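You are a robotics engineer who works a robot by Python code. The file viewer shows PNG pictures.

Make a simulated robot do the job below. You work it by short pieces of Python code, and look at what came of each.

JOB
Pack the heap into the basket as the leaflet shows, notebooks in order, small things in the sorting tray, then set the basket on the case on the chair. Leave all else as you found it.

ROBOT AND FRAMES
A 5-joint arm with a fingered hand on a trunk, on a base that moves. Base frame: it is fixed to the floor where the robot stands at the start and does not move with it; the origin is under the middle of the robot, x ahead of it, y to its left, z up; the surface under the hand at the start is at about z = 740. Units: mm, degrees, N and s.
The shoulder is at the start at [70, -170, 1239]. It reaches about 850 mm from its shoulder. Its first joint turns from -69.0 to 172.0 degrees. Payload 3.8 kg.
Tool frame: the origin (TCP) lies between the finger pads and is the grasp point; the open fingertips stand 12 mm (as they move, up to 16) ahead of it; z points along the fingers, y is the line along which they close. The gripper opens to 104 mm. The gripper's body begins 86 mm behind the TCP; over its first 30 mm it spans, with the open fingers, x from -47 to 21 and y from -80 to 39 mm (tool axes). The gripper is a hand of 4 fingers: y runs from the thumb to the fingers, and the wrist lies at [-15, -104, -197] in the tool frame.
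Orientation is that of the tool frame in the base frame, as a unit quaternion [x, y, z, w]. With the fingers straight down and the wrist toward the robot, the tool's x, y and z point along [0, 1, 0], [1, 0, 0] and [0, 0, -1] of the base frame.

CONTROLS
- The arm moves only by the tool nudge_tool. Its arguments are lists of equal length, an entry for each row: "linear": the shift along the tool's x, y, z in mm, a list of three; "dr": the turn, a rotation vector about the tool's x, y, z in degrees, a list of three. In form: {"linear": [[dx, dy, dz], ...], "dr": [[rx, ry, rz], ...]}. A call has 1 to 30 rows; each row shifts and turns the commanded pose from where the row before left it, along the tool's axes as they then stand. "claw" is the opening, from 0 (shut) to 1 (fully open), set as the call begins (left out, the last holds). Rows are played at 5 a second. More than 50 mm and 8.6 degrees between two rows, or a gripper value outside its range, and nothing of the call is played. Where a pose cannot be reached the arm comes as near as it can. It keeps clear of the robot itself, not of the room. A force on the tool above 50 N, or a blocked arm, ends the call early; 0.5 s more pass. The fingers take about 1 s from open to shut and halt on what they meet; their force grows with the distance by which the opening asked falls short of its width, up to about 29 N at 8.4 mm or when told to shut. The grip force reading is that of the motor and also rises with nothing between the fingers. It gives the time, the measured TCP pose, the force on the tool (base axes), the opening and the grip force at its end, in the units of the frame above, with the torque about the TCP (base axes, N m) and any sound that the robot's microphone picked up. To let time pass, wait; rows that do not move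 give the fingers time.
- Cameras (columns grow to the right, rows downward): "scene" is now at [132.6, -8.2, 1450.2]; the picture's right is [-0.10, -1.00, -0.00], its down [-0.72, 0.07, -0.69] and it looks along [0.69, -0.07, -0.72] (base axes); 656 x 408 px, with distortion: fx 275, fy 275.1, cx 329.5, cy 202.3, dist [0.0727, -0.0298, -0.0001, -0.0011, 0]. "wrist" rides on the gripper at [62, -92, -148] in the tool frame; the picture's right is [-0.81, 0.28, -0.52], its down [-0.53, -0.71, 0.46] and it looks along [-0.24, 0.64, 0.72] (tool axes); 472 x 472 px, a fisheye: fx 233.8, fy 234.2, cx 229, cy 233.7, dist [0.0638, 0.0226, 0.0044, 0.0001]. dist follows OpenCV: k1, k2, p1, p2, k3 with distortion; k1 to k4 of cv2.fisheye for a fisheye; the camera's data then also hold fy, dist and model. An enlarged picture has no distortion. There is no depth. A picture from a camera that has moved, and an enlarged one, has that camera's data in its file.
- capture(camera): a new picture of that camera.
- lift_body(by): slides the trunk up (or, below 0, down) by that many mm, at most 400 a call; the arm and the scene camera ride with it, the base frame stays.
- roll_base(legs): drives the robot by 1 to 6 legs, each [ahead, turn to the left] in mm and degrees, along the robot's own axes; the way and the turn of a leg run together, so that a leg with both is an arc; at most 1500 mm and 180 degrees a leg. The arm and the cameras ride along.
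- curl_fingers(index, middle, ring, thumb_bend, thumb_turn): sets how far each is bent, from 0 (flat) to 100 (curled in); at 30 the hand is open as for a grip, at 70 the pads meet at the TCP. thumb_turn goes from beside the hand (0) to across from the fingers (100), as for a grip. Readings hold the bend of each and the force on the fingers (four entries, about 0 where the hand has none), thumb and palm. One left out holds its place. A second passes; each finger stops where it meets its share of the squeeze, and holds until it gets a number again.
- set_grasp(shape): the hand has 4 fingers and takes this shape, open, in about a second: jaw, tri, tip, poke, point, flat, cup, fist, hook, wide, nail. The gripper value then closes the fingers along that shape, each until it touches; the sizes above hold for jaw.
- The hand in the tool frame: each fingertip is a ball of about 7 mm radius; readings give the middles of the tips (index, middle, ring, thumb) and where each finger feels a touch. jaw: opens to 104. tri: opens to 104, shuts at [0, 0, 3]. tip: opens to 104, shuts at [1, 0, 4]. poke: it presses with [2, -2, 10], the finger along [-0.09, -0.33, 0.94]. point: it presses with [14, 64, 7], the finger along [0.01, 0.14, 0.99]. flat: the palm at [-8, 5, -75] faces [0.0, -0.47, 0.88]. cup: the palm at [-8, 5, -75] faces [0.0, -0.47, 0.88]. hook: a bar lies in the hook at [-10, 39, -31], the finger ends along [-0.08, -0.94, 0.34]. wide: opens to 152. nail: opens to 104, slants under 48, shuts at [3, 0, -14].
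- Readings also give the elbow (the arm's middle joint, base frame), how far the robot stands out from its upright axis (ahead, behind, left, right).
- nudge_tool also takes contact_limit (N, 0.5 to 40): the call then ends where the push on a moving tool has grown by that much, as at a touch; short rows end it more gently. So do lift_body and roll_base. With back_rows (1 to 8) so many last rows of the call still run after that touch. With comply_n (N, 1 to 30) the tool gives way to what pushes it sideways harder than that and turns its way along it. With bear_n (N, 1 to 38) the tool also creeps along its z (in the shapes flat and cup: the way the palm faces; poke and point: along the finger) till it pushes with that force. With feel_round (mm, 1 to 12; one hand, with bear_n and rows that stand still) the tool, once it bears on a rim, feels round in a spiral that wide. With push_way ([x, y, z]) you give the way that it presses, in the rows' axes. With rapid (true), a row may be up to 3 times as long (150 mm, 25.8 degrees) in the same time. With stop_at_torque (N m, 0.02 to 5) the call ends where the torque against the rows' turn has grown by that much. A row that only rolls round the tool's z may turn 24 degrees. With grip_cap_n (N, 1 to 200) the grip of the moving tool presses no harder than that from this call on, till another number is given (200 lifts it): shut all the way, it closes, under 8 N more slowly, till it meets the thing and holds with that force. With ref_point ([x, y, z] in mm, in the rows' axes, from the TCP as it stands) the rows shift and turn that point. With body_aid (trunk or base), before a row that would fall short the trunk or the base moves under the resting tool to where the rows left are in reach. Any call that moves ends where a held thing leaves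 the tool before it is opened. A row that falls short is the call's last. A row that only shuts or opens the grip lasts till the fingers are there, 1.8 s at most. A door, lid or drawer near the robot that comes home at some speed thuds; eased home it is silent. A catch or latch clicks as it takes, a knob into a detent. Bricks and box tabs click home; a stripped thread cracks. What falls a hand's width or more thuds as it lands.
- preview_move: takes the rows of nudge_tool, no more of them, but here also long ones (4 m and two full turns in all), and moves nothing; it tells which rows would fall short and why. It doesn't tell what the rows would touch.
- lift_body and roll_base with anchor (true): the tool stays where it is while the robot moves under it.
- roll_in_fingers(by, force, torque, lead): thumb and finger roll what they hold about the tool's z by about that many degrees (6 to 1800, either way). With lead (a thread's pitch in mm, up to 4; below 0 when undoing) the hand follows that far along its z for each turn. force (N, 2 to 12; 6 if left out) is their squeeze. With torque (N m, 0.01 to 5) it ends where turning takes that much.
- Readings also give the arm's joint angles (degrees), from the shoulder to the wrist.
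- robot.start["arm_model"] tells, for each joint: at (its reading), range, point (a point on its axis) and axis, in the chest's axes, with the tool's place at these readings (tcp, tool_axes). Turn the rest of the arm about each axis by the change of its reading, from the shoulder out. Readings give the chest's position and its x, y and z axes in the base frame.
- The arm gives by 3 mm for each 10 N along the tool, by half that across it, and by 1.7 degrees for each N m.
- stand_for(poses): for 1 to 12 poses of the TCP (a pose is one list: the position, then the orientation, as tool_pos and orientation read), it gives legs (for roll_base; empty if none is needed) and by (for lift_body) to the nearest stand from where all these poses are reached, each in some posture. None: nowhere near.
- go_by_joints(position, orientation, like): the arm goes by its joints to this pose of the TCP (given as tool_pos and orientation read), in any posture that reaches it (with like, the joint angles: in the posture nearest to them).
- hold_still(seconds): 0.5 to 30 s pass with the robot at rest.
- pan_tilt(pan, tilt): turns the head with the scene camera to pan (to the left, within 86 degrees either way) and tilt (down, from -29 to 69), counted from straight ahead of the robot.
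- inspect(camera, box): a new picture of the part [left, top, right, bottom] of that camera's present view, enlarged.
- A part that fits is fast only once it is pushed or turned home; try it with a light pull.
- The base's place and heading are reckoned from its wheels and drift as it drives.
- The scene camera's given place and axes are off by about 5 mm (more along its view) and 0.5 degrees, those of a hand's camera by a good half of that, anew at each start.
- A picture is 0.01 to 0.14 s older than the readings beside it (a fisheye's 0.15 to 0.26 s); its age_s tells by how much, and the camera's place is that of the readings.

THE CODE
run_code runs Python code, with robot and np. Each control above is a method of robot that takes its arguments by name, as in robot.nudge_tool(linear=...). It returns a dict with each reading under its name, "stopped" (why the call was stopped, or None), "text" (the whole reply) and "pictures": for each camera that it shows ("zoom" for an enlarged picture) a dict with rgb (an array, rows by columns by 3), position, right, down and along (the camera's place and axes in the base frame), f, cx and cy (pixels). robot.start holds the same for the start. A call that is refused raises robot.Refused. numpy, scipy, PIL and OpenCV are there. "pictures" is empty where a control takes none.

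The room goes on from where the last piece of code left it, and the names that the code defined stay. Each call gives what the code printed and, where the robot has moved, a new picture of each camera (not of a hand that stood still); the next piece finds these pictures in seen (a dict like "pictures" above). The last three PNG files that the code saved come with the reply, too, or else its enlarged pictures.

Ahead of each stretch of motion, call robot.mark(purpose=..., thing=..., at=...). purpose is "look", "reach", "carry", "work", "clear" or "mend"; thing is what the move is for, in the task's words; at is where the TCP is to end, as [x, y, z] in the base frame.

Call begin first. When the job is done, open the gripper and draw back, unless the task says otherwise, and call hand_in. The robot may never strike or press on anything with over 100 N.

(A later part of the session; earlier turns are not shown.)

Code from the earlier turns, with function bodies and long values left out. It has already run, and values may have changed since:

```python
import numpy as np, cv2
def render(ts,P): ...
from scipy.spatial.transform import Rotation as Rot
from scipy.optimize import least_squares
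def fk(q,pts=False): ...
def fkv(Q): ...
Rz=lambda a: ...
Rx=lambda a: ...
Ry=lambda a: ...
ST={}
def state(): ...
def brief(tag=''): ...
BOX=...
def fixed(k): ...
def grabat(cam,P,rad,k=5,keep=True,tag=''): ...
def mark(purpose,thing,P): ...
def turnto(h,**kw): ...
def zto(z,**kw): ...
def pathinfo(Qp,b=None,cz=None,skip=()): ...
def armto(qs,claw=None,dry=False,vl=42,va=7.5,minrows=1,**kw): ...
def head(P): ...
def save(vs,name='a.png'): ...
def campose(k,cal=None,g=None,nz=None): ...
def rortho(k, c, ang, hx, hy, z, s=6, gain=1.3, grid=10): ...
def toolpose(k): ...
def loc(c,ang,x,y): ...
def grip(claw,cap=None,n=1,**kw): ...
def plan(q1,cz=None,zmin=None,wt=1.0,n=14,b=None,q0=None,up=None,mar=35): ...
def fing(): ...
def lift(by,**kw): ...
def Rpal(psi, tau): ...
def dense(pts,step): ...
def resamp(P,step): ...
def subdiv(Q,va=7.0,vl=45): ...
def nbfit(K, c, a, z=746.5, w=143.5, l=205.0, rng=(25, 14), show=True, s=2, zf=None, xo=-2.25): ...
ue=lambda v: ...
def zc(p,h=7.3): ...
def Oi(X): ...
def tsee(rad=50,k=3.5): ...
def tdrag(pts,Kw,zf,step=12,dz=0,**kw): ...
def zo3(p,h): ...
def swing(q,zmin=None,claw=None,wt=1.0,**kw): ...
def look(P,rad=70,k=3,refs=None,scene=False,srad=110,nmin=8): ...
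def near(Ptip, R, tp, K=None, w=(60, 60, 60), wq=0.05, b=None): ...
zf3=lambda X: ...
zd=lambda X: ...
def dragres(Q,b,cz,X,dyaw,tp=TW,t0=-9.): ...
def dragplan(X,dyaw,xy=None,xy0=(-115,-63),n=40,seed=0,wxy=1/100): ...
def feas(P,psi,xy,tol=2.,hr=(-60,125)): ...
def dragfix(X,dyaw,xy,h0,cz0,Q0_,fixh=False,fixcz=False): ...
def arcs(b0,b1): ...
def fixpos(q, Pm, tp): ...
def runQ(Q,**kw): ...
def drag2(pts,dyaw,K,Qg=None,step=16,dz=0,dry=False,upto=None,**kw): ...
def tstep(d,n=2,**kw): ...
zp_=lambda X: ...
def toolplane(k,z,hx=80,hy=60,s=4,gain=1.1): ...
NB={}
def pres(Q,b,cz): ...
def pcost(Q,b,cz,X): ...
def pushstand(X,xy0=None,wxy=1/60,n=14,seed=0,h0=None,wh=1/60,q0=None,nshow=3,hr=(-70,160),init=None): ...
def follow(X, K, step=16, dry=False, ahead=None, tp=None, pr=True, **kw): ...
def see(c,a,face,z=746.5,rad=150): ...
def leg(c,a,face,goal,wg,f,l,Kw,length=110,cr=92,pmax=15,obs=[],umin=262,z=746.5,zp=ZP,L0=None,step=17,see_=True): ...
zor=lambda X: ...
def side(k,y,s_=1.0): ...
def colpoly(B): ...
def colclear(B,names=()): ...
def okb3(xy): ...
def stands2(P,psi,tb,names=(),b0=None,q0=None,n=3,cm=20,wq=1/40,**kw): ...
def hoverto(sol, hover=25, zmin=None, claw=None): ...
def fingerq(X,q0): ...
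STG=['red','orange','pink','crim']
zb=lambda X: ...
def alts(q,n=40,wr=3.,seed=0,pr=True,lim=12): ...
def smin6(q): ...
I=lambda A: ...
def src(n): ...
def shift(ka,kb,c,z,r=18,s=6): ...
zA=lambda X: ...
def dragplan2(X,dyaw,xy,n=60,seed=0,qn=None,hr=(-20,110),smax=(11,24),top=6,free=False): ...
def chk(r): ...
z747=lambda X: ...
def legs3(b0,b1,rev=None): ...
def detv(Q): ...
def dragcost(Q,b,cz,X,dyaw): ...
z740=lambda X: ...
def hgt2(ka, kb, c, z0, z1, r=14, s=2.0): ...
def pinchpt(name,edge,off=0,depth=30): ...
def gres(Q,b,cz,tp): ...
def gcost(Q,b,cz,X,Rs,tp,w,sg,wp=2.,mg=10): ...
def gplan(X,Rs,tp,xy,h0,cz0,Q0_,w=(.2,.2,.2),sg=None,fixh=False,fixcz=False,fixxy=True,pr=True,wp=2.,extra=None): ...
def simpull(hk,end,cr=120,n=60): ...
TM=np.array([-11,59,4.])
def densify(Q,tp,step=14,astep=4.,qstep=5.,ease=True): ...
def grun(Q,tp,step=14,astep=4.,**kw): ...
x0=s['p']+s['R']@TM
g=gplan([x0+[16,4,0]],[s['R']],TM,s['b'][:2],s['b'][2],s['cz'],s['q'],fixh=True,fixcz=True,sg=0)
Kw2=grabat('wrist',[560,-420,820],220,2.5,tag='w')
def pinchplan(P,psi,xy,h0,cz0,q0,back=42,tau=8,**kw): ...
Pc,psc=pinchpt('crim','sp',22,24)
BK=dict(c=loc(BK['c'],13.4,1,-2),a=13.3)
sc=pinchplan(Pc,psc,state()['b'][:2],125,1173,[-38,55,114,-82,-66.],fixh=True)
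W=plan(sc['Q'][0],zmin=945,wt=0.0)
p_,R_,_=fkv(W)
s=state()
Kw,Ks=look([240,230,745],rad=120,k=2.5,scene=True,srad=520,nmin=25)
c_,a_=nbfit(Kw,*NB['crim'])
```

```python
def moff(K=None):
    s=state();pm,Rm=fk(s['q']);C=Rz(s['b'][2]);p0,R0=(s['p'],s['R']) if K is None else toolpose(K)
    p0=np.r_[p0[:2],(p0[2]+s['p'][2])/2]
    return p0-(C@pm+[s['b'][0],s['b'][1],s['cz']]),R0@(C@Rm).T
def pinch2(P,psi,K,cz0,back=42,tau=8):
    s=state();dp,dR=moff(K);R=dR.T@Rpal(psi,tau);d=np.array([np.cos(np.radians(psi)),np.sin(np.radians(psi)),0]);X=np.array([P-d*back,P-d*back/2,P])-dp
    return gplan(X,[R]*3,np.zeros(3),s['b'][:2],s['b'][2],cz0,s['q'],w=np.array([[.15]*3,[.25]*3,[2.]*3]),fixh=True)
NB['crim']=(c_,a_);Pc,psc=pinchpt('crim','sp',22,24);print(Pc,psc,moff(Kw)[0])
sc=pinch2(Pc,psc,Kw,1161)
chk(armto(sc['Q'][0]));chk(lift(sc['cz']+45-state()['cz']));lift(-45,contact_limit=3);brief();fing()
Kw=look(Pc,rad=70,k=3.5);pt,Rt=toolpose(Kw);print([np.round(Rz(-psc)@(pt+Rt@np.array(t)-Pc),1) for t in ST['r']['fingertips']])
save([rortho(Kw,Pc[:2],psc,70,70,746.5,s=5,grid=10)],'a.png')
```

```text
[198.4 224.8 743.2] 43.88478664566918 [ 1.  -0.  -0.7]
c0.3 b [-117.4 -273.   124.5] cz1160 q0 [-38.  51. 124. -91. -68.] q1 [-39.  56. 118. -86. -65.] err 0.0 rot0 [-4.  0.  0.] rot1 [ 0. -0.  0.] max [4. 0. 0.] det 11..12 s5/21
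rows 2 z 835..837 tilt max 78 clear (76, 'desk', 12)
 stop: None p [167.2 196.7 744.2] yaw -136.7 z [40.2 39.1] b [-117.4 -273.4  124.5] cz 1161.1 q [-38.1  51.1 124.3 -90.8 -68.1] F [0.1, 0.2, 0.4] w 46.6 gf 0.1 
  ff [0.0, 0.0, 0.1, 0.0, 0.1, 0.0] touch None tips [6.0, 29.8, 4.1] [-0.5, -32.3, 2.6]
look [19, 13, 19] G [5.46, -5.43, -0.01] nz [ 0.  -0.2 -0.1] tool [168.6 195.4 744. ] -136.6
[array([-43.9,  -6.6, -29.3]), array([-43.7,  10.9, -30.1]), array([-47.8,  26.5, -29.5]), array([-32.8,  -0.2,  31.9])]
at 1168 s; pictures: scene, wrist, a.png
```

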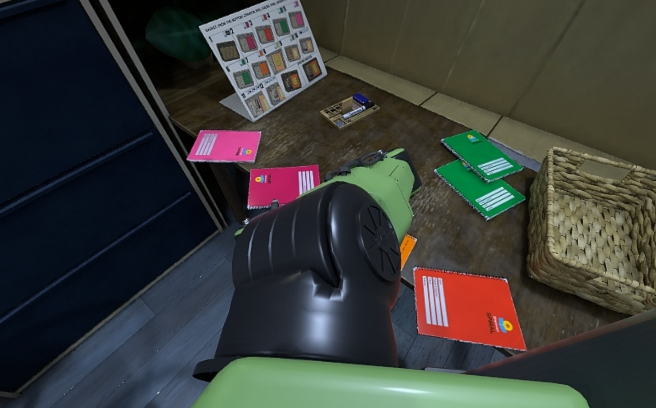

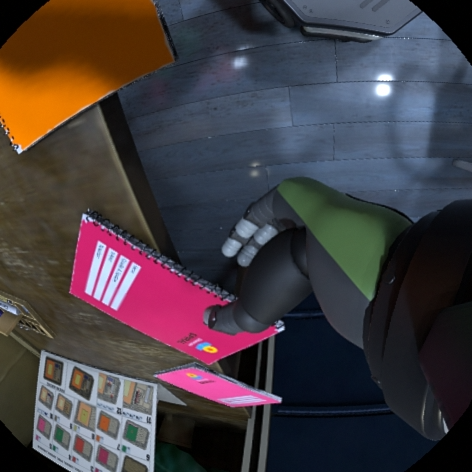

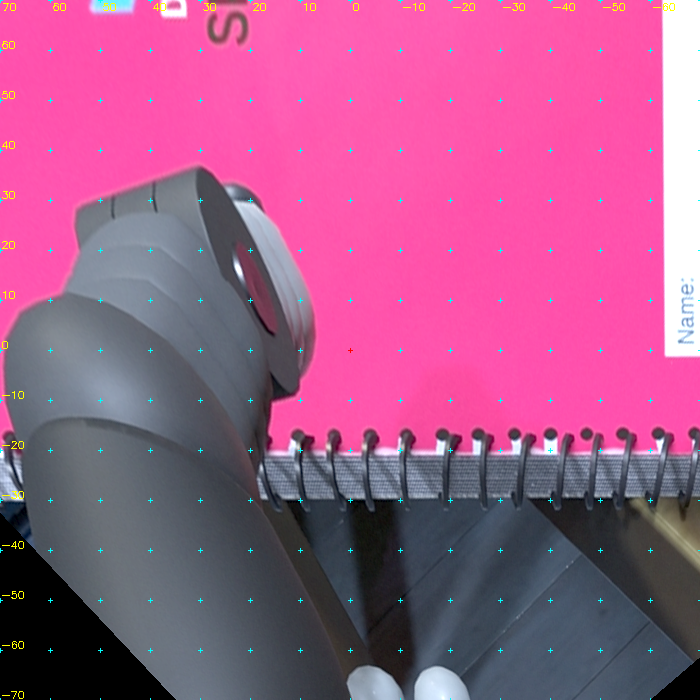

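```python
chk(grun(sc['Q'][1:],np.zeros(3),contact_limit=4));fing()
grip(0,cap=25,n=6);brief();fing();print(ST['r']['fingertips'])
mark('carry','crimson notebook',[600,-450,790])
r=lift(30);brief();fing()
Kw=look(Pc+[30,30,30],rad=130,k=2.5)
save([toolplane(Kw,0,10,10)] ,'b.png') if False else None
def nbplane(K,tilt,s=2.,y0=-3.5):
    # picture on the plane through tool (0,y0,0) that is pitched by tilt (deg, + = far edge toward +y) about tool x; up = forward, left = -x
    pt,Rt=toolpose(K);u,v=np.meshgrid(np.arange(int(280*s)),np.arange(int(200*s)));f=155-v/s;x=u/s-140;t=np.radians(tilt)
    P=np.dstack([x,y0+f*np.sin(t),f*np.cos(t)])@Rt.T+pt;im=(255*np.clip(render(fixed(K),P)/255.*1.1,0,1)**.7).astype(np.uint8).copy()
    for ff in range(-40,151,20):
        cv2.putText(im,'%d'%ff,(1,int((155-ff)*s)-2),0,.35,(255,255,0),1)
        for xx in range(-140,141,20): cv2.drawMarker(im,(int((xx+140)*s),int((155-ff)*s)),(0,255,255),cv2.MARKER_CROSS,5,1)
    for xx in range(-120,141,20): cv2.putText(im,'%d'%xx,(int((xx+140)*s)+2,10),0,.35,(255,255,0),1)
    return im
save([nbplane(Kw,-8,3)],'a.png')
```

```text
rows 5 dq end [ 0.2 -0.2  0.1 -0.5 -0.3]
 stop: None p [197.4 224.6 744.1] yaw -134.7 z [40.8 39.5] b [-117.2 -273.5  124.5] cz 1161.1 q [-38.5  55.4 118.3 -86.4 -65.7] F [-0.7, 0.2, 0.0] w 46.6 gf 0.0 
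  ff [0.0, 0.0, 0.0, 0.0, 0.0, 0.0] touch None tips [6.0, 29.8, 4.1] [-0.5, -32.3, 2.6]
 stop: None p [196.2 226.  744.8] yaw -133.8 z [40.9 39.4] b [-117.2 -273.5  124.5] cz 1161.1 q [-38.3  55.3 118.2 -86.5 -66.1] F [0.0, -0.5, -0.6] w 1.5 gf 24.9 
  ff [14.5, 6.3, 4.7, 0.0, 25.3, 0.0] touch [[6.0, 1.5, 3.3], [-12.1, 2.0, 3.7], [-27.7, 2.4, 0.1], [0.8, -4.8, 3.0]] tips [6.2, 5.5, 4.0] [0.1, -9.9, 3.3]
[[6.2, 5.5, 4.0], [-12.0, 7.4, 2.9], [-28.2, 6.6, 0.1], [0.1, -9.9, 3.3]]
 stop: None p [196.7 224.4 774.4] yaw -135.4 z [40.9 39.4] b [-116.6 -272.6  124.5] cz 1188.6 q [-38.5  55.5 118.6 -86.6 -65.6] F [0.5, 0.9, -1.5] w 0.2 gf 25.6 
  ff [17.2, 5.1, 1.9, 0.0, 22.6, 0.1] touch [[7.6, 3.9, 4.9], [-11.0, -0.2, 2.4], [-26.7, -2.1, -0.7], [0.4, -5.4, 3.0]] tips [7.7, 7.6, 5.2] [1.8, -9.1, 3.2]
look [440, 363, 344] G [5.43, -5.19, -0.04] nz [ 0.1  0.3 -0.3] tool [197.6 224.4 773.4] -134.6
at 1174 s; pictures: scene, wrist, a.png
```

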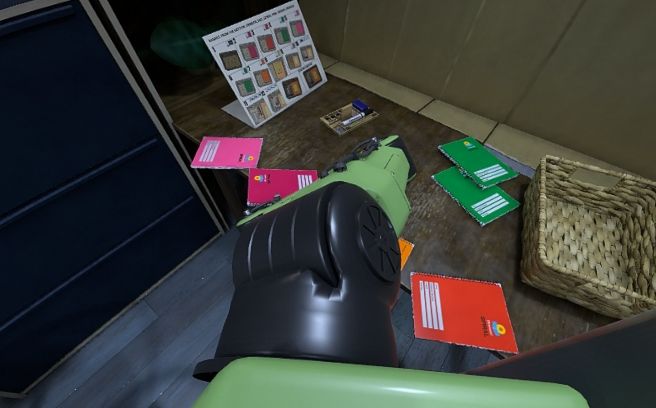

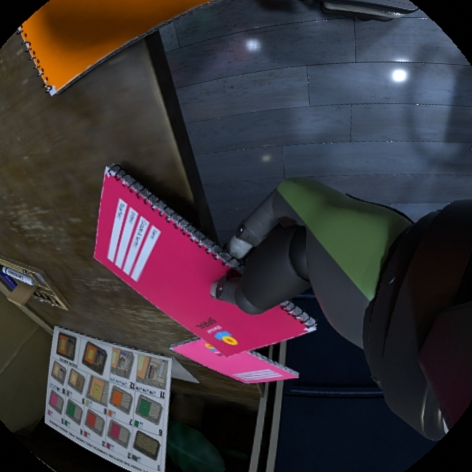

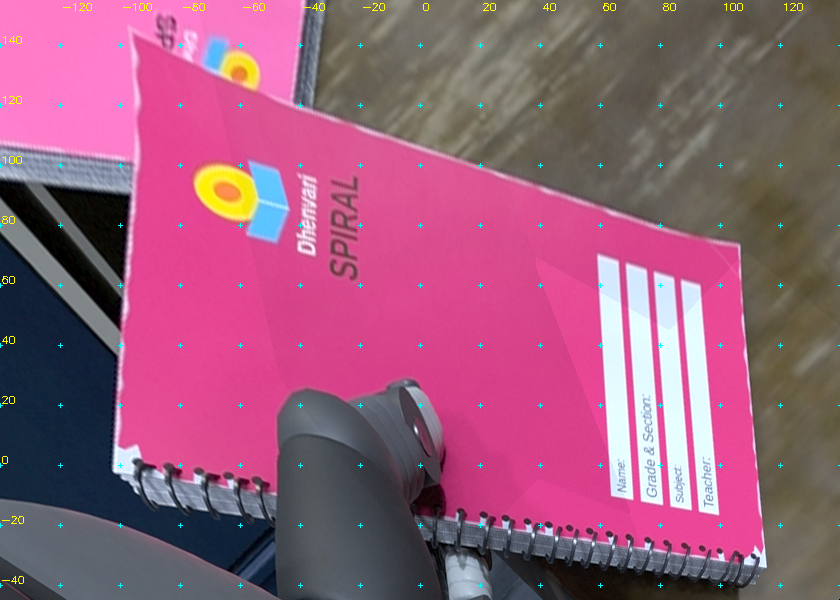

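```python
def nbpose(K,px,tilt=-8,s=3.,y0=-3.5,w=143.5,l=205.,pr=True):
    # px: far-left, far-right, near-right, near-left corners of the top cover in nbplane (None if hidden)
    pt,Rt=toolpose(K);pc=campose(K)[0];t=np.radians(tilt);M=np.array([[w/2,l/2,0],[w/2,-l/2,0],[-w/2,-l/2,0],[-w/2,l/2,0]]);D=[];I=[]
    for i,p in enumerate(px):
        if p is None: continue
        f=155-p[1]/s;x=p[0]/s-140;P=pt+Rt@[x,y0+f*np.sin(t),f*np.cos(t)];D.append((P-pc)/np.linalg.norm(P-pc));I.append(i)
    R0=Rt@np.c_[[0,np.sin(t),np.cos(t)],[-1,0,0],[0,-np.cos(t),np.sin(t)]];c0=pt+Rt@[0,-8,50]
    def f(x):
        X=M[I]@(R0@Rot.from_rotvec(x[3:]/100).as_matrix()).T+c0+x[:3]-pc;return (X/np.linalg.norm(X,axis=1)[:,None]-D).ravel()*200
    r=least_squares(f,np.zeros(6));x=r.x;R=R0@Rot.from_rotvec(x[3:]/100).as_matrix();c=c0+x[:3];X=M@R.T+c
    if pr: print('res %.2f'%np.sqrt(2*r.cost),'corners D',np.round(X).tolist(),'\n pitch down %.1f roll(right down) %.1f yaw %.1f'%(-np.degrees(np.arcsin(R[2,0])),np.degrees(np.arcsin(R[2,1])),np.degrees(np.arctan2(R[1,0],R[0,0]))),'tcp in nb',np.round(R.T@(pt-c),1))
    return Rt.T@(c-pt),Rt.T@R
cN,RN=nbpose(Kw,[(130,27),(739,243),(765,548),(113,472)])
```

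```text
res 3.12 corners D [[228.0, 372.0, 783.0], [373.0, 231.0, 751.0], [274.0, 127.0, 760.0], [129.0, 268.0, 792.0]] 
 pitch down 3.8 roll(right down) 9.0 yaw 46.3 tcp in nb [-55.   20.6  -5.2]
at 1174 s; pictures: none, as the robot has not moved
```

```python
chk(lift(60));brief();fing()
s=state();Kw=look(s['p']+s['R']@[10,0,50],rad=130,k=2.5)
save([nbplane(Kw,-8,3)],'a.png');print(ST['r']['fingertips'])
```

```text
stop: None p [196.7 226.2 833.6] yaw -136.1 z [40.9 39.3] b [-117.  -273.1  124.4] cz 1249.4 q [-38.6  55.7 118.6 -86.4 -65.5] F [-0.7, 0.0, -1.2] w 0.3 gf 24.8 
  ff [16.7, 5.7, 1.5, 0.0, 22.4, 0.0] touch [[6.4, 4.2, 3.2], [-11.5, 0.7, 2.9], [-27.3, -2.3, -1.5], [1.5, -4.8, 3.4]] tips [5.3, 8.6, 5.5] [0.4, -8.3, 1.6]
look [451, 345, 355] G [5.42, -4.97, -0.05] nz [ 0.1  0.5 -0.6] tool [197.3 224.3 833.7] -135.6
[[5.3, 8.6, 5.5], [-12.3, 4.3, 2.7], [-27.1, 3.2, -0.5], [0.4, -8.3, 1.6]]
at 1175 s; pictures: scene, wrist, a.png
```

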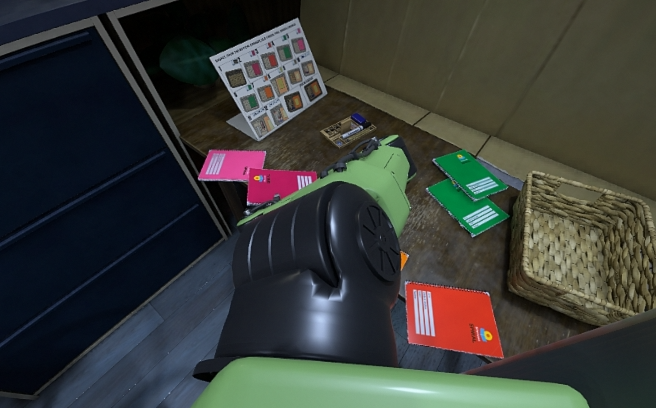

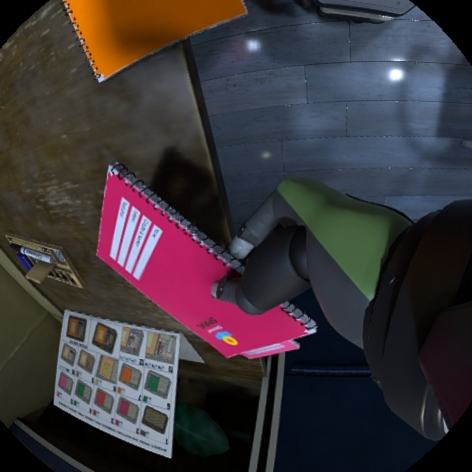

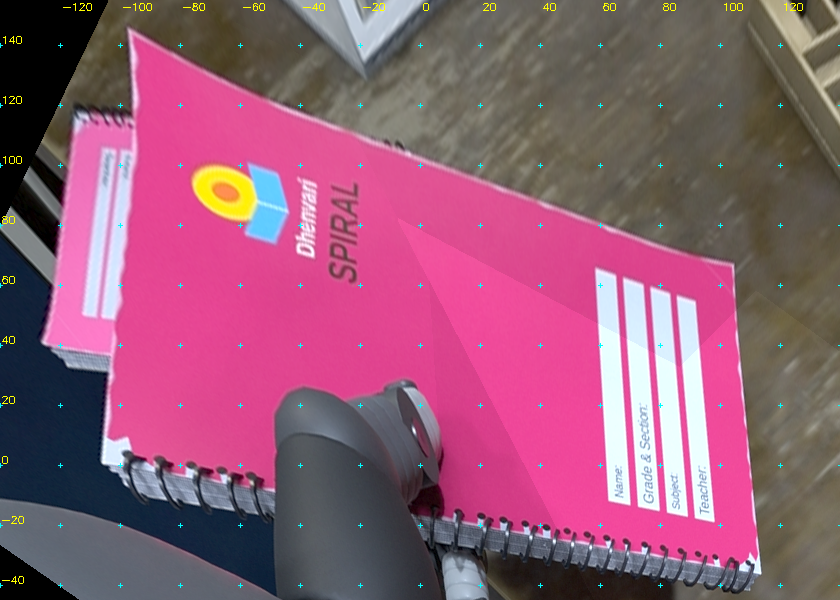

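```python
cN,RN=nbpose(Kw,[(129,27),(734,263),(760,556),(104,462)]);print(np.round(cN,1),np.round(np.degrees(Rot.from_matrix(RN.T@np.c_[[0,0,1],[-1,0,0],[0,-1,0]]).as_rotvec()),1))
def Rnb(yaw,pitch,roll=0): return Rz(yaw)@Ry(pitch)@Rx(roll)
print(Rnb(0,20)@[1,0,0])
FE=cN+RN@[71.75,0,-7]
def laypose(zf,th=20,gap=3,roll=0):
    R=Rnb(BK['a'],th,roll)@RN.T;return np.r_[loc(BK['c'],BK['a'],151-gap,0),zf],R
Xl,Rl=laypose(750.5);print('TCP',Xl-Rl@FE)
s=state()
for th_ in (16,20,25):
  for ro in (0,5):
    Xl,Rl=laypose(750.5,th_,roll=ro)
    g=gplan([Xl],[Rl],FE,s['b'][:2],92,1327,[-50,43,20,28,-68.],w=(1,1,1))
```

```text
res 2.88 corners D [[228.0, 372.0, 844.0], [372.0, 231.0, 807.0], [273.0, 127.0, 818.0], [129.0, 268.0, 855.0]] 
 pitch down 4.4 roll(right down) 10.4 yaw 46.4 tcp in nb [-55.1  20.4  -4.9]
[18.5 -4.6 55.8] [-10.2   3.2  -2.9]
[ 0.9  0.  -0.3]
TCP [ 591.5 -432.   795.8]
c0.2 b [-117.  -272.9   86.1] cz1402 q0 [-29.  39.  11.  13. -93.] q1 [-29.  39.  11.  13. -93.] err 0.0 rot0 [-0. -0.  0.] rot1 [-0. -0.  0.] max [0. 0. 0.] det -8..-8 s20/9
c0.0 b [-117.  -272.9   85.4] cz1400 q0 [-30.  39.  12.  17. -89.] q1 [-30.  39.  12.  17. -89.] err 0.0 rot0 [-0. -0.  0.] rot1 [-0. -0.  0.] max [0. 0. 0.] det -10..-10 s17/9
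c0.0 b [-117.  -272.9   91.8] cz1381 q0 [-48.  40.  31.   6. -77.] q1 [-48.  40.  31.   6. -77.] err 0.0 rot0 [-0.  0. -0.] rot1 [-0.  0. -0.] max [0. 0. 0.] det -8..-8 s16/23
c0.0 b [-117.  -272.9   92. ] cz1384 q0 [-46.  40.  25.  13. -75.] q1 [-46.  40.  25.  13. -75.] err 0.0 rot0 [-0. -0. -0.] rot1 [-0. -0. -0.] max [0. 0. 0.] det -10..-10 s13/14
c0.1 b [-117.  -272.9  110.8] cz1330 q0 [-56.  31.  12.  27. -63.] q1 [-56.  31.  12.  27. -63.] err 0.0 rot0 [ 0. -0.  0.] rot1 [ 0. -0.  0.] max [0. 0. 0.] det -9..-9 s17/12
c0.0 b [-117.  -272.9  105.6] cz1344 q0 [-56.  35.  17.  27. -62.] q1 [-56.  35.  17.  27. -62.] err 0.0 rot0 [ 0. -0.  0.] rot1 [ 0. -0.  0.] max [0. 0. 0.] det -10..-10 s12/11
at 1175 s; pictures: none, as the robot has not moved
```

```python
def heldnb(): return [list(cN+RN@[x,y,-3.5])+[8] for x in(-72,72) for y in(-102,0,102)]+[[0,35,-25,16],[-25,35,-25,16]]
HELD=heldnb();UP=RN[:,2]
Xl,Rl=laypose(750.5,20,roll=3)
gl=gplan([Xl],[Rl],FE,s['b'][:2],90,1390,[-42,40,22,13,-80.],w=(1,1,1),fixh=True)
Ph=Xl-Rl@FE;Ph[2]=935;Rh=Rnb(BK['a'],10,5)@RN.T
gh=gplan([Ph],[Rh],np.zeros(3),s['b'][:2],90,1484,gl['Q'][0],w=(.3,.3,.3),fixh=True,fixcz=True)
Wh,Rw=gres(gh['Q'],gh['b'],gh['cz'],np.zeros(3));print('lowest',min((Wh[0]+Rw[0]@np.array(h[:3]))[2]-h[3] for h in HELD))
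chk(lift(1484-state()['cz']));fing()
W=plan(gh['Q'][0],zmin=930,wt=1.5,up=UP);pathinfo(W);p_,R_,_=fkv(W);s=state();print(np.round((p_@Rz(s['b'][2]).T+[s['b'][0],s['b'][1],s['cz']])[::4]),np.round(np.degrees(np.arccos((R_@UP)[::3,2]))))
armto(W,dry=True,vl=35,va=6)
```

```text
c0.0 b [-117.  -272.9   90. ] cz1380 q0 [-49.  42.  33.   7. -75.] q1 [-49.  42.  33.   7. -75.] err 0.0 rot0 [ 0. -0.  0.] rot1 [ 0. -0.  0.] max [0. 0. 0.] det -9..-9 s13/21
c148.5 b [-117.  -272.9   90. ] cz1484 q0 [-61.  47.  54. -11. -62.] q1 [-61.  47.  54. -11. -62.] err 0.1 rot0 [-9.  6. -4.] rot1 [-9.  6. -4.] max [9. 6. 4.] det -6..-6 s21/60
lowest 887.5290635120975
  ff [16.0, 6.7, 1.9, 0.1, 23.3, 0.0] touch [[5.4, 2.6, 3.6], [-10.8, 1.2, 4.1], [-26.5, 0.2, -0.7], [-1.1, -5.7, 3.2]] tips [5.0, 7.2, 4.0] [0.0, -9.7, 3.1]
rows 23 z 934..1061 tilt max 86 clear (139, 'desk', 12)
[[ 217.  220. 1061.]
 [ 295.  191. 1033.]
 [ 362.  160. 1002.]
 [ 425.  125.  976.]
 [ 486.   85.  959.]
 [ 536.   39.  941.]] [ 9.  3.  1.  1.  1.  1.  4. 12.]
rows 16 z 934..1069 tilt max 86 clear (139, 'desk', 12)
every row is in reach
fingertips at the last pose, as now bent (base frame): [[526.0, -183.0, 928.0], [520.0, -167.0, 925.0], [511.0, -154.0, 924.0], [527.0, -172.0, 942.0]]
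at 1179 s; pictures: scene, wrist
```

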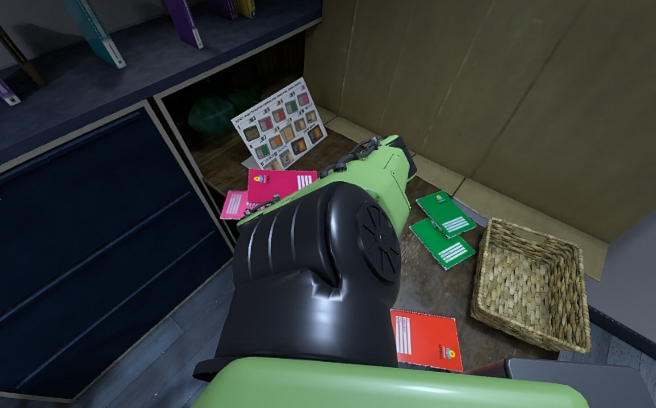

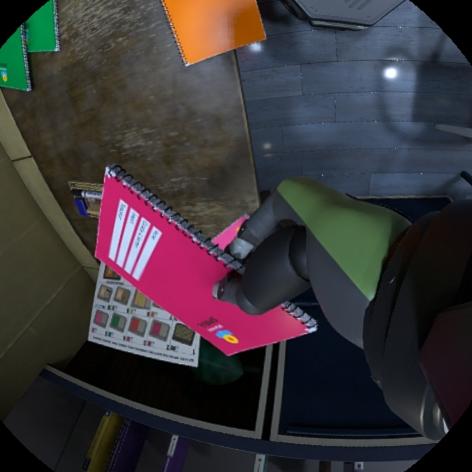

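```python
for dx,dy,z in ((-50,10,945),(-60,15,940),(-30,15,940)):
    Ph=np.r_[loc((Xl-Rl@FE)[:2],BK['a'],dx,dy),z]
    gh=gplan([Ph],[Rh],np.zeros(3),s['b'][:2],90,1484,gl['Q'][0],w=(.3,.3,.3),fixh=True,fixcz=True)
    Wh,Rw=gres(gh['Q'],gh['b'],gh['cz'],np.zeros(3));print('lowest',min((Wh[0]+Rw[0]@np.array(h[:3]))[2]-h[3] for h in HELD))
for h in (80,84,87):
    g=gplan([Xl],[Rl],FE,s['b'][:2],h,1390,[-42,40,22,13,-80.],w=(1,1,1),fixh=True)
    Ph=np.r_[loc((Xl-Rl@FE)[:2],BK['a'],-35,10),940]
    g2=gplan([Ph],[Rh],np.zeros(3),s['b'][:2],h,1484,g['Q'][0],w=(.3,.3,.3),fixh=True,fixcz=True)
    Wh,Rw=gres(g2['Q'],g2['b'],g2['cz'],np.zeros(3));print('lowest',min((Wh[0]+Rw[0]@np.array(h[:3]))[2]-h[3] for h in HELD))
```

```text
c162.7 b [-117.1 -271.8   90. ] cz1484 q0 [-70.  48.  71. -26. -55.] q1 [-70.  48.  71. -26. -55.] err 0.1 rot0 [-10.  10.  -6.] rot1 [-10.  10.  -6.] max [10. 10.  6.] det -5..-5 s33/107
lowest 891.1896004386638
c163.1 b [-117.1 -271.8   90. ] cz1484 q0 [-70.  48.  73. -27. -56.] q1 [-70.  48.  73. -27. -56.] err 0.1 rot0 [-11.  10.  -6.] rot1 [-11.  10.  -6.] max [11. 10.  6.] det -5..-5 s32/107
lowest 884.754354271341
c156.1 b [-117.1 -271.8   90. ] cz1484 q0 [-66.  48.  67. -22. -57.] q1 [-66.  48.  67. -22. -57.] err 0.1 rot0 [-10.   9.  -5.] rot1 [-10.   9.  -5.] max [10.  9.  5.] det -5..-5 s31/98
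lowest 889.1349836971333
c0.2 b [-117.1 -271.8   80. ] cz1348 q0 [-57.  53.  57.  -7. -72.] q1 [-57.  53.  57.  -7. -72.] err 0.0 rot0 [ 0. -0.  0.] rot1 [ 0. -0.  0.] max [0. 0. 0.] det -11..-11 s11/22
c149.9 b [-117.1 -271.8   80. ] cz1484 q0 [-63.  54.  72. -25. -64.] q1 [-63.  54.  72. -25. -64.] err 0.1 rot0 [-9.  7. -4.] rot1 [-9.  7. -4.] max [9. 7. 4.] det -5..-5 s28/78
lowest 892.2902564623638
c0.0 b [-117.1 -271.8   84. ] cz1360 q0 [-55.  49.  50.  -3. -72.] q1 [-55.  49.  50.  -3. -72.] err 0.0 rot0 [ 0. -0.  0.] rot1 [ 0. -0.  0.] max [0. 0. 0.] det -10..-10 s11/22
c153.0 b [-117.1 -271.8   84. ] cz1484 q0 [-65.  52.  70. -24. -61.] q1 [-65.  52.  70. -24. -61.] err 0.1 rot0 [-9.  8. -5.] rot1 [-9.  8. -5.] max [9. 8. 5.] det -5..-5 s30/87
lowest 890.4036177904683
c0.0 b [-117.1 -271.8   87. ] cz1372 q0 [-52.  45.  42.   2. -74.] q1 [-52.  45.  42.   2. -74.] err 0.0 rot0 [ 0. -0.  0.] rot1 [ 0. -0.  0.] max [0. 0. 0.] det -9..-9 s12/24
c155.3 b [-117.1 -271.8   87. ] cz1484 q0 [-66.  50.  69. -23. -59.] q1 [-66.  50.  69. -23. -59.] err 0.1 rot0 [-10.   9.  -5.] rot1 [-10.   9.  -5.] max [10.  9.  5.] det -5..-5 s30/94
lowest 889.2115923165926
at 1179 s; pictures: none, as the robot has not moved
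```

```python
def layplan(xy,h,cz,q0,zf=750.5,th=20,roll=2,side=-65,back=32,fixxy=True,fixh=True,czmax=1335,pr=True):
    Xl,Rl=laypose(zf,th,roll=roll);P0=Xl-Rl@FE;d=Rz(BK['a'])@[-back,side,0]
    X=np.array([P0,P0+d/2,P0+d]);w=np.array([[.6,1.5,.6],[.2,.12,.25],[.2,.08,.25]])
    return gplan(X,[Rl]*3,np.zeros(3),np.array(xy,float),h,cz,q0,w=w,fixxy=fixxy,fixh=fixh,pr=pr,extra=lambda Q,b,cz:[max(0,cz-czmax)/3])
for h in (72,76,80): layplan(s['b'][:2],h,1340,[-57,53,57,-7,-72.])
for xy_,h,q0 in (([-117,-330],82,[-50,53,55,-7,-72]),([-80,-330],85,[-50,50,50,0,-72]),([-117,-400],90,[-50,50,55,-7,-72]),([-40,-300],85,[-50,50,50,0,-72]),([-117,-272],100,[-50,40,15,30,-66])):
    layplan(xy_,h,1330,np.array(q0,float),fixh=False)
```

```text
c2.6 b [-117.1 -271.8   72. ] cz1335 q0 [-54.  57.  66. -14. -77.] q1 [-58.  55.  63. -16. -73.] err 0.0 rot0 [ 3. -0.  1.] rot1 [ 1.  7. -1.] max [3. 7. 1.] det -10..-7 s17/40
c2.2 b [-117.1 -271.8   76. ] cz1337 q0 [-58.  56.  63. -12. -73.] q1 [-59.  53.  61. -18. -69.] err 0.0 rot0 [ 2. -0.  0.] rot1 [ 2. 11. -1.] max [ 2. 11.  1.] det -10..-5 s27/73
c4.5 b [-117.1 -271.8   80. ] cz1339 q0 [-60.  55.  60.  -9. -70.] q1 [-60.  50.  58. -17. -66.] err 0.0 rot0 [ 0.  0. -0.] rot1 [ 1. 12. -1.] max [ 1. 12.  1.] det -11..-5 s28/80
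c4.0 b [-117.  -330.    78.6] cz1336 q0 [-56.  57.  69. -19. -71.] q1 [-60.  54.  67. -22. -67.] err 0.0 rot0 [ 3. -0.  1.] rot1 [ 2.  8. -0.] max [3. 8. 1.] det -7..-5 s28/75
c3.9 b [ -80.  -330.    72.4] cz1336 q0 [-55.  58.  80. -28. -76.] q1 [-61.  57.  79. -29. -70.] err 0.0 rot0 [ 3. -0.  1.] rot1 [ 0.  7. -0.] max [3. 7. 1.] det -5..-5 s27/66
c8.4 b [-117.  -400.    85.3] cz1337 q0 [-57.  56.  71. -23. -65.] q1 [-62.  54.  71. -24. -61.] err 0.0 rot0 [ 4. -0.  2.] rot1 [ 2.  5. -0.] max [4. 5. 2.] det -5..-5 s30/80
c3.0 b [ -40.  -300.    65.1] cz1336 q0 [-54.  58.  87. -31. -82.] q1 [-61.  58.  86. -33. -75.] err 0.0 rot0 [ 2. -0.  1.] rot1 [-1.  7. -0.] max [2. 7. 1.] det -5..-5 s24/57
c5.3 b [-117.  -272.   107.6] cz1336 q0 [-53.  32.  10.  28. -64.] q1 [-51.  29.  12.  11. -57.] err 0.1 rot0 [-4. -0.  1.] rot1 [ 1. 17. -1.] max [ 4. 17.  1.] det -9..-5 s51/11
at 1179 s; pictures: none, as the robot has not moved
```

```python
gl=layplan(s['b'][:2],72,1340,[-57,53,57,-7,-72.])
Wh,Rw=gres(gl['Q'][:1],gl['b'],1484,np.zeros(3));print('lowest',min((Wh[0]+Rw[0]@np.array(h[:3]))[2]-h[3] for h in HELD))
W=plan(gl['Q'][0],zmin=935,wt=1.5,up=UP);armto(W,dry=True,vl=35,va=6)
chk(armto(W,vl=35,va=6));brief();fing()
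s=state();print('lowest now',min((s['p']+s['R']@np.array(h[:3]))[2]-h[3] for h in HELD))
Kw=look(s['p']+s['R']@[10,0,50],rad=130,k=2.5);save([nbplane(Kw,-8,3)],'a.png')
```

```text
c2.6 b [-117.1 -271.8   72. ] cz1335 q0 [-54.  57.  66. -14. -77.] q1 [-58.  55.  63. -16. -73.] err 0.0 rot0 [ 3. -0.  1.] rot1 [ 1.  7. -1.] max [3. 7. 1.] det -10..-7 s17/40
lowest 896.9563466400454
rows 12 z 945..1069 tilt max 86 clear (150, 'desk', 12)
every row is in reach
fingertips at the last pose, as now bent (base frame): [[482.0, 42.0, 938.0], [470.0, 53.0, 936.0], [456.0, 61.0, 937.0], [479.0, 51.0, 953.0]]
rows 12 z 945..1069 tilt max 86 clear (150, 'desk', 12)
 stop: None p [441.4 191.6 944.9] yaw -92.9 z [24.3 48.2] b [-117.  -272.   124.4] cz 1483.4 q [-54.3  57.5  66.1 -14.6 -76.7] F [0.3, 0.5, -1.5] w 0.2 gf 25.0 
  ff [15.7, 6.6, 1.8, 0.1, 22.9, 0.0] touch [[6.6, 3.6, 4.0], [-11.2, 1.1, 4.8], [-27.2, -0.3, -0.1], [-1.0, -4.8, 2.9]] tips [5.0, 7.2, 4.0] [-0.5, -10.4, 2.5]
lowest now 896.2003956980983
look [346, 141, 204] G [5.38, -4.98, -0.05] nz [-0.2 -0.  -0.1] tool [442.8 191.1 945.2] -92.8
at 1181 s; pictures: scene, wrist, a.png
```

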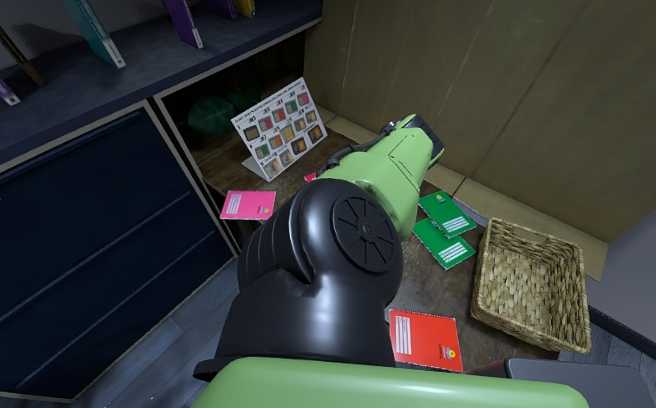

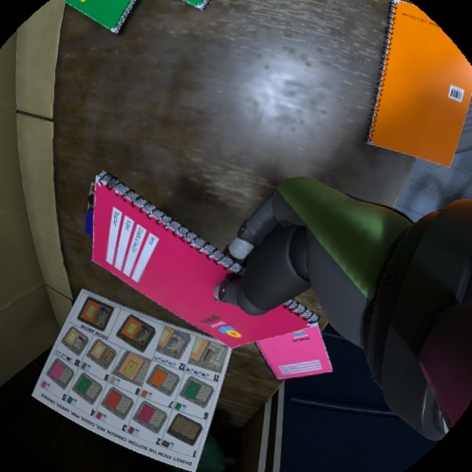

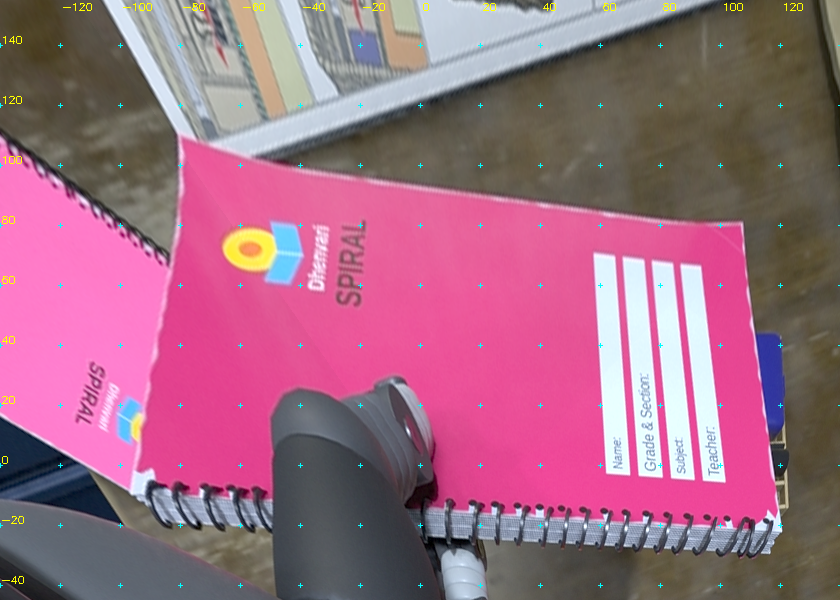

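```python
cN0,RN0=cN,RN
cN,RN=nbpose(Kw,[(178,134),(742,222),(781,528),(130,487)]);print(np.round(cN,1),np.round(np.degrees(Rot.from_matrix(RN.T@np.c_[[0,0,1],[-1,0,0],[0,-1,0]]).as_rotvec()),1))
HELD=heldnb();FE=cN+RN@[71.75,0,-7];s=state()
print('lowest now',min((s['p']+s['R']@np.array(h[:3]))[2]-h[3] for h in HELD))
for h in (72,78,84):
    g=layplan(s['b'][:2],h,1340,s['q']);Wh,Rw=gres(g['Q'][:1],g['b'],1484,np.zeros(3));print('lowest',min((Wh[0]+Rw[0]@np.array(h[:3]))[2]-h[3] for h in HELD))
```

```text
res 0.18 corners D [[416.0, 333.0, 906.0], [605.0, 253.0, 915.0], [550.0, 129.0, 961.0], [362.0, 209.0, 953.0]] 
 pitch down 18.9 roll(right down) -2.4 yaw 66.1 tcp in nb [-53.5  21.2  -5.5]
[18.8 -4.8 54.5] [-5.1  1.2 -3. ]
lowest now 895.1562476002274
c0.7 b [-117. -272.   72.] cz1336 q0 [-54.  57.  64. -10. -73.] q1 [-58.  56.  62. -13. -68.] err 0.0 rot0 [ 1. -0.  0.] rot1 [-0.  9. -1.] max [1. 9. 1.] det -11..-9 s15/31
lowest 892.3298838040217
c3.9 b [-117. -272.   78.] cz1338 q0 [-59.  56.  60.  -6. -68.] q1 [-59.  52.  60. -17. -62.] err 0.0 rot0 [-2.  0. -1.] rot1 [ 1. 14. -1.] max [ 2. 14.  1.] det -13..-5 s27/75
lowest 885.4516350768125
c10.9 b [-117. -272.   84.] cz1341 q0 [-61.  52.  55.  -2. -64.] q1 [-60.  48.  54. -14. -58.] err 0.1 rot0 [-4.  0. -1.] rot1 [ 0. 16. -1.] max [ 4. 16.  2.] det -13..-5 s29/83
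lowest 879.9683992540474
at 1181 s; pictures: none, as the robot has not moved
```

```python
chk(turnto(72.6));brief();fing()
head([450,-150,740])
s=state();Kw,Ks=look(s['p']+s['R']@[10,0,30],rad=230,k=2.2,scene=True,srad=520,nmin=25);brief()
save([nbplane(Kw,-8,3)],'a.png')
save([rortho(Kw,BK['c'],BK['a'],220,200,866,s=1.6,grid=20),rortho(Kw,BK['c'],BK['a'],220,200,750,s=1.6,grid=20)],'b.png')
```

```text
stop: None p [ 591.3 -437.1  945.5] yaw -145.7 z [53.1  9.5] b [-116.5 -274.4   71.8] cz 1483.2 q [-54.3  57.5  66.1 -14.7 -76.6] F [-0.2, 0.4, -0.8] w 0.2 gf 25.3 
  ff [15.7, 6.7, 1.6, 0.0, 22.7, 0.1] touch [[6.2, 3.2, 3.9], [-10.7, 0.9, 3.9], [-27.3, -0.6, -0.1], [-1.4, -5.4, 2.9]] tips [5.0, 7.2, 4.0] [-0.5, -10.4, 2.5]
look [7, 43, 72, 51, 0, 0] G [0.03, -3.09, 1.04] nz [-0.3 -0.2 -2.2] tool [ 594.1 -423.4  943.7] -145.1
 stop: None p [ 594.1 -423.8  945.4] yaw -144.6 z [52.9 10.6] b [-116.8 -274.8   72.9] cz 1483.2 q [-54.4  57.5  66.1 -14.6 -76.6] F [0.4, 0.0, -1.0] w 0.2 gf 24.8
at 1186 s; pictures: scene, wrist, a.png, b.png
```

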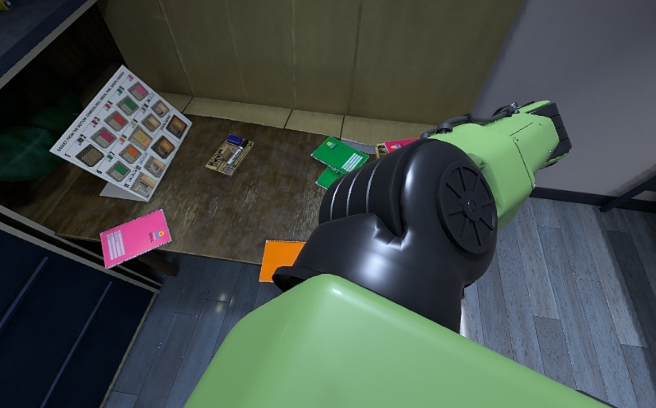

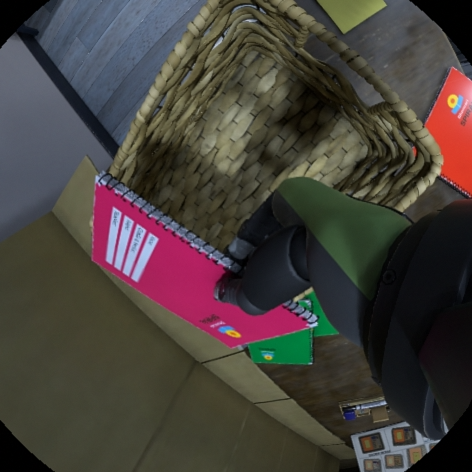

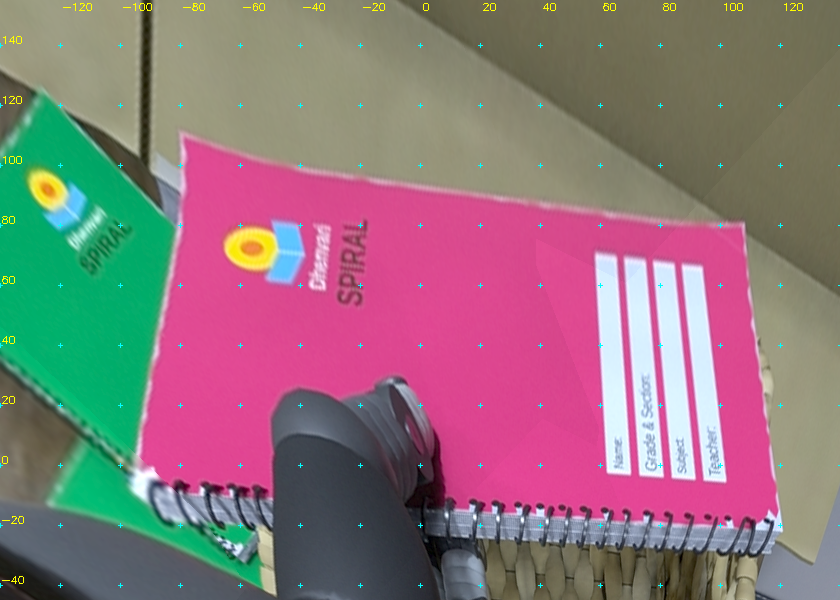

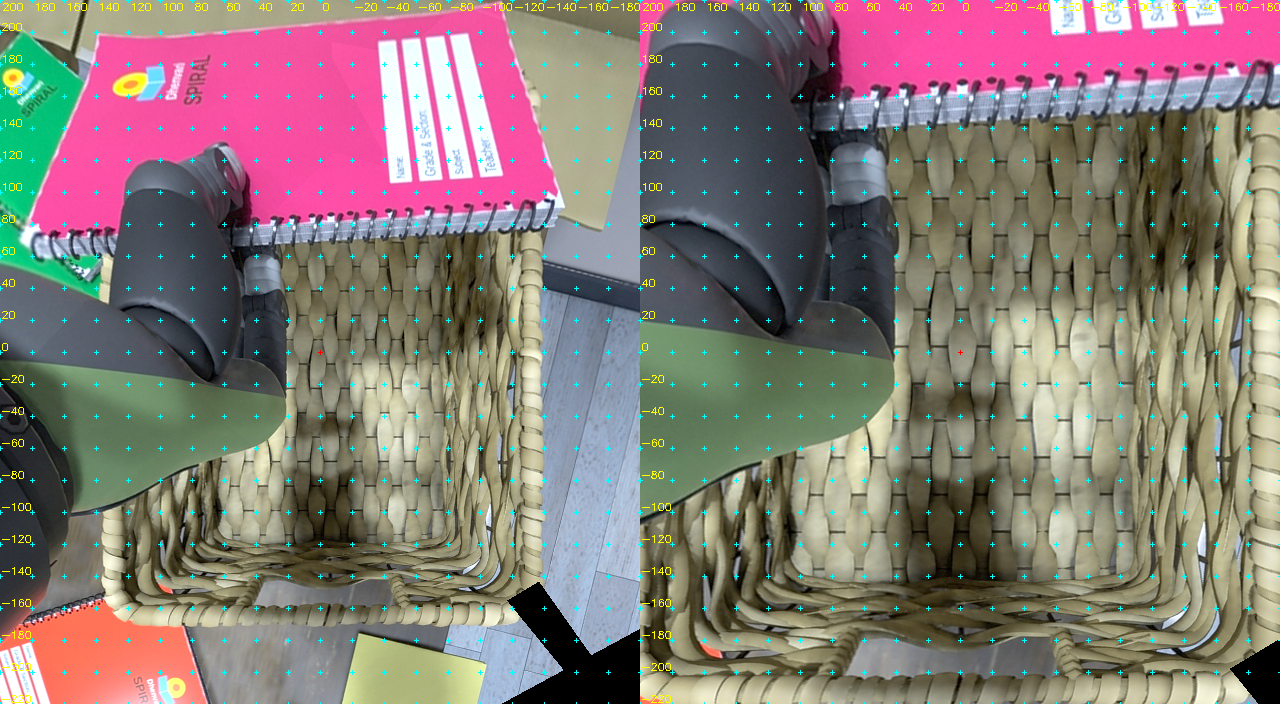

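```python
BK=dict(c=loc(BK['c'],BK['a'],3.5,-0.5),a=13.3);FL=147.
def bl(X): return (np.array(X)-np.r_[BK['c'],0])@Rz(BK['a'])
def nbshow(K=None):
    s=state();pt,Rt=(s['p'],s['R']) if K is None else toolpose(K)
    X=np.array([pt+Rt@(cN+RN@[x,y,-7]) for x,y in((71.75,102.5),(71.75,-102.5),(-71.75,-102.5),(-71.75,102.5))]);R=Rz(-BK['a'])@Rt@RN
    print('bottom corners FL FR NR NL',np.round(bl(X)).tolist(),'pitch %.1f roll %.1f yaw %.1f'%(-np.degrees(np.arcsin(R[2,0])),np.degrees(np.arcsin(R[2,1])),np.degrees(np.arctan2(R[1,0],R[0,0]))),'tcp',np.round(bl(pt)))
cN,RN=nbpose(Kw,[(180,130),(744,222),(783,529),(131,485)]);FE=cN+RN@[71.75,0,-7];HELD=heldnb();nbshow(Kw)
def laypose(zf,th=20,gap=7,roll=0):
    return np.r_[loc(BK['c'],BK['a'],FL-gap,0),zf],Rnb(BK['a'],th,roll)@RN.T
def layfix(K,zf,th=20,gap=7,roll=0,w=(.4,1.5,.5)):
    s=state();dp,dR=moff(K);Xl,Rl=laypose(zf,th,gap,roll)
    return gplan([Xl-dp],[dR.T@Rl],FE,s['b'][:2],s['b'][2],1335,s['q'],w=w,fixh=True,extra=lambda Q,b,cz:(Q[0]-s['q'])*.1)
g=layfix(Kw,750.5)
```

```text
res 0.06 corners D [[689.0, -315.0, 905.0], [743.0, -513.0, 913.0], [612.0, -547.0, 959.0], [558.0, -349.0, 952.0]] 
 pitch down 19.0 roll(right down) -2.0 yaw 14.6 tcp in nb [-53.6  22.   -5.7]
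bottom corners FL FR NR NL [[146.0, 112.0, 899.0], [153.0, -93.0, 906.0], [17.0, -96.0, 953.0], [10.0, 109.0, 946.0]] pitch 19.0 roll -2.0 yaw 1.3 tcp [ 31.  29. 944.]
c0.1 b [-116.8 -274.8   72.9] cz1337 q0 [-55.  57.  65. -13. -74.] q1 [-55.  57.  65. -13. -74.] err 0.0 rot0 [ 0.  0. -0.] rot1 [ 0.  0. -0.] max [0. 0. 0.] det -10..-10 s12/22
at 1186 s; pictures: none, as the robot has not moved
```

```python
chk(armto(g['Q'][0]));nbshow()
chk(lift(g['cz']+70-state()['cz']));lift(-45,contact_limit=3);brief();fing()
s=state();Kw=look(s['p']+s['R']@[10,0,30],rad=190,k=2.2);nbshow(Kw)
save([nbplane(Kw,-8,3)],'a.png')
save([rortho(Kw,BK['c'],BK['a'],180,160,750,s=2,grid=20)],'b.png')
```

```text
rows 2 z 941..946 tilt max 70 clear (16, 'basket', 12)
bottom corners FL FR NR NL [[137.0, 104.0, 898.0], [138.0, -101.0, 898.0], [3.0, -102.0, 946.0], [2.0, 103.0, 946.0]] pitch 19.6 roll -0.1 yaw 0.1 tcp [ 20.  23. 941.]
 stop: None p [ 585.4 -432.4  820. ] yaw -151.6 z [52.8  9.6] b [-116.1 -272.4   72.9] cz 1362.9 q [-54.6  56.6  65.2 -12.7 -74.7] F [0.4, 0.7, -1.6] w 0.2 gf 24.6 
  ff [15.8, 6.3, 1.7, 0.1, 22.5, 0.0] touch [[5.8, 3.4, 4.1], [-11.8, 1.0, 4.3], [-26.9, -0.7, -0.6], [-1.0, -5.4, 3.3]] tips [5.0, 7.2, 4.0] [0.1, -10.1, 2.9]
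look [153, 31, 58] G [-0.12, -3.0, 1.01] nz [-0.3 -0.1  0.7] tool [ 586.4 -431.9  819.8] -151.4
bottom corners FL FR NR NL [[139.0, 103.0, 776.0], [139.0, -102.0, 777.0], [4.0, -102.0, 825.0], [3.0, 103.0, 824.0]] pitch 19.5 roll -0.3 yaw 0.1 tcp [ 21.  22. 820.]
at 1191 s; pictures: scene, wrist, a.png, b.png
```

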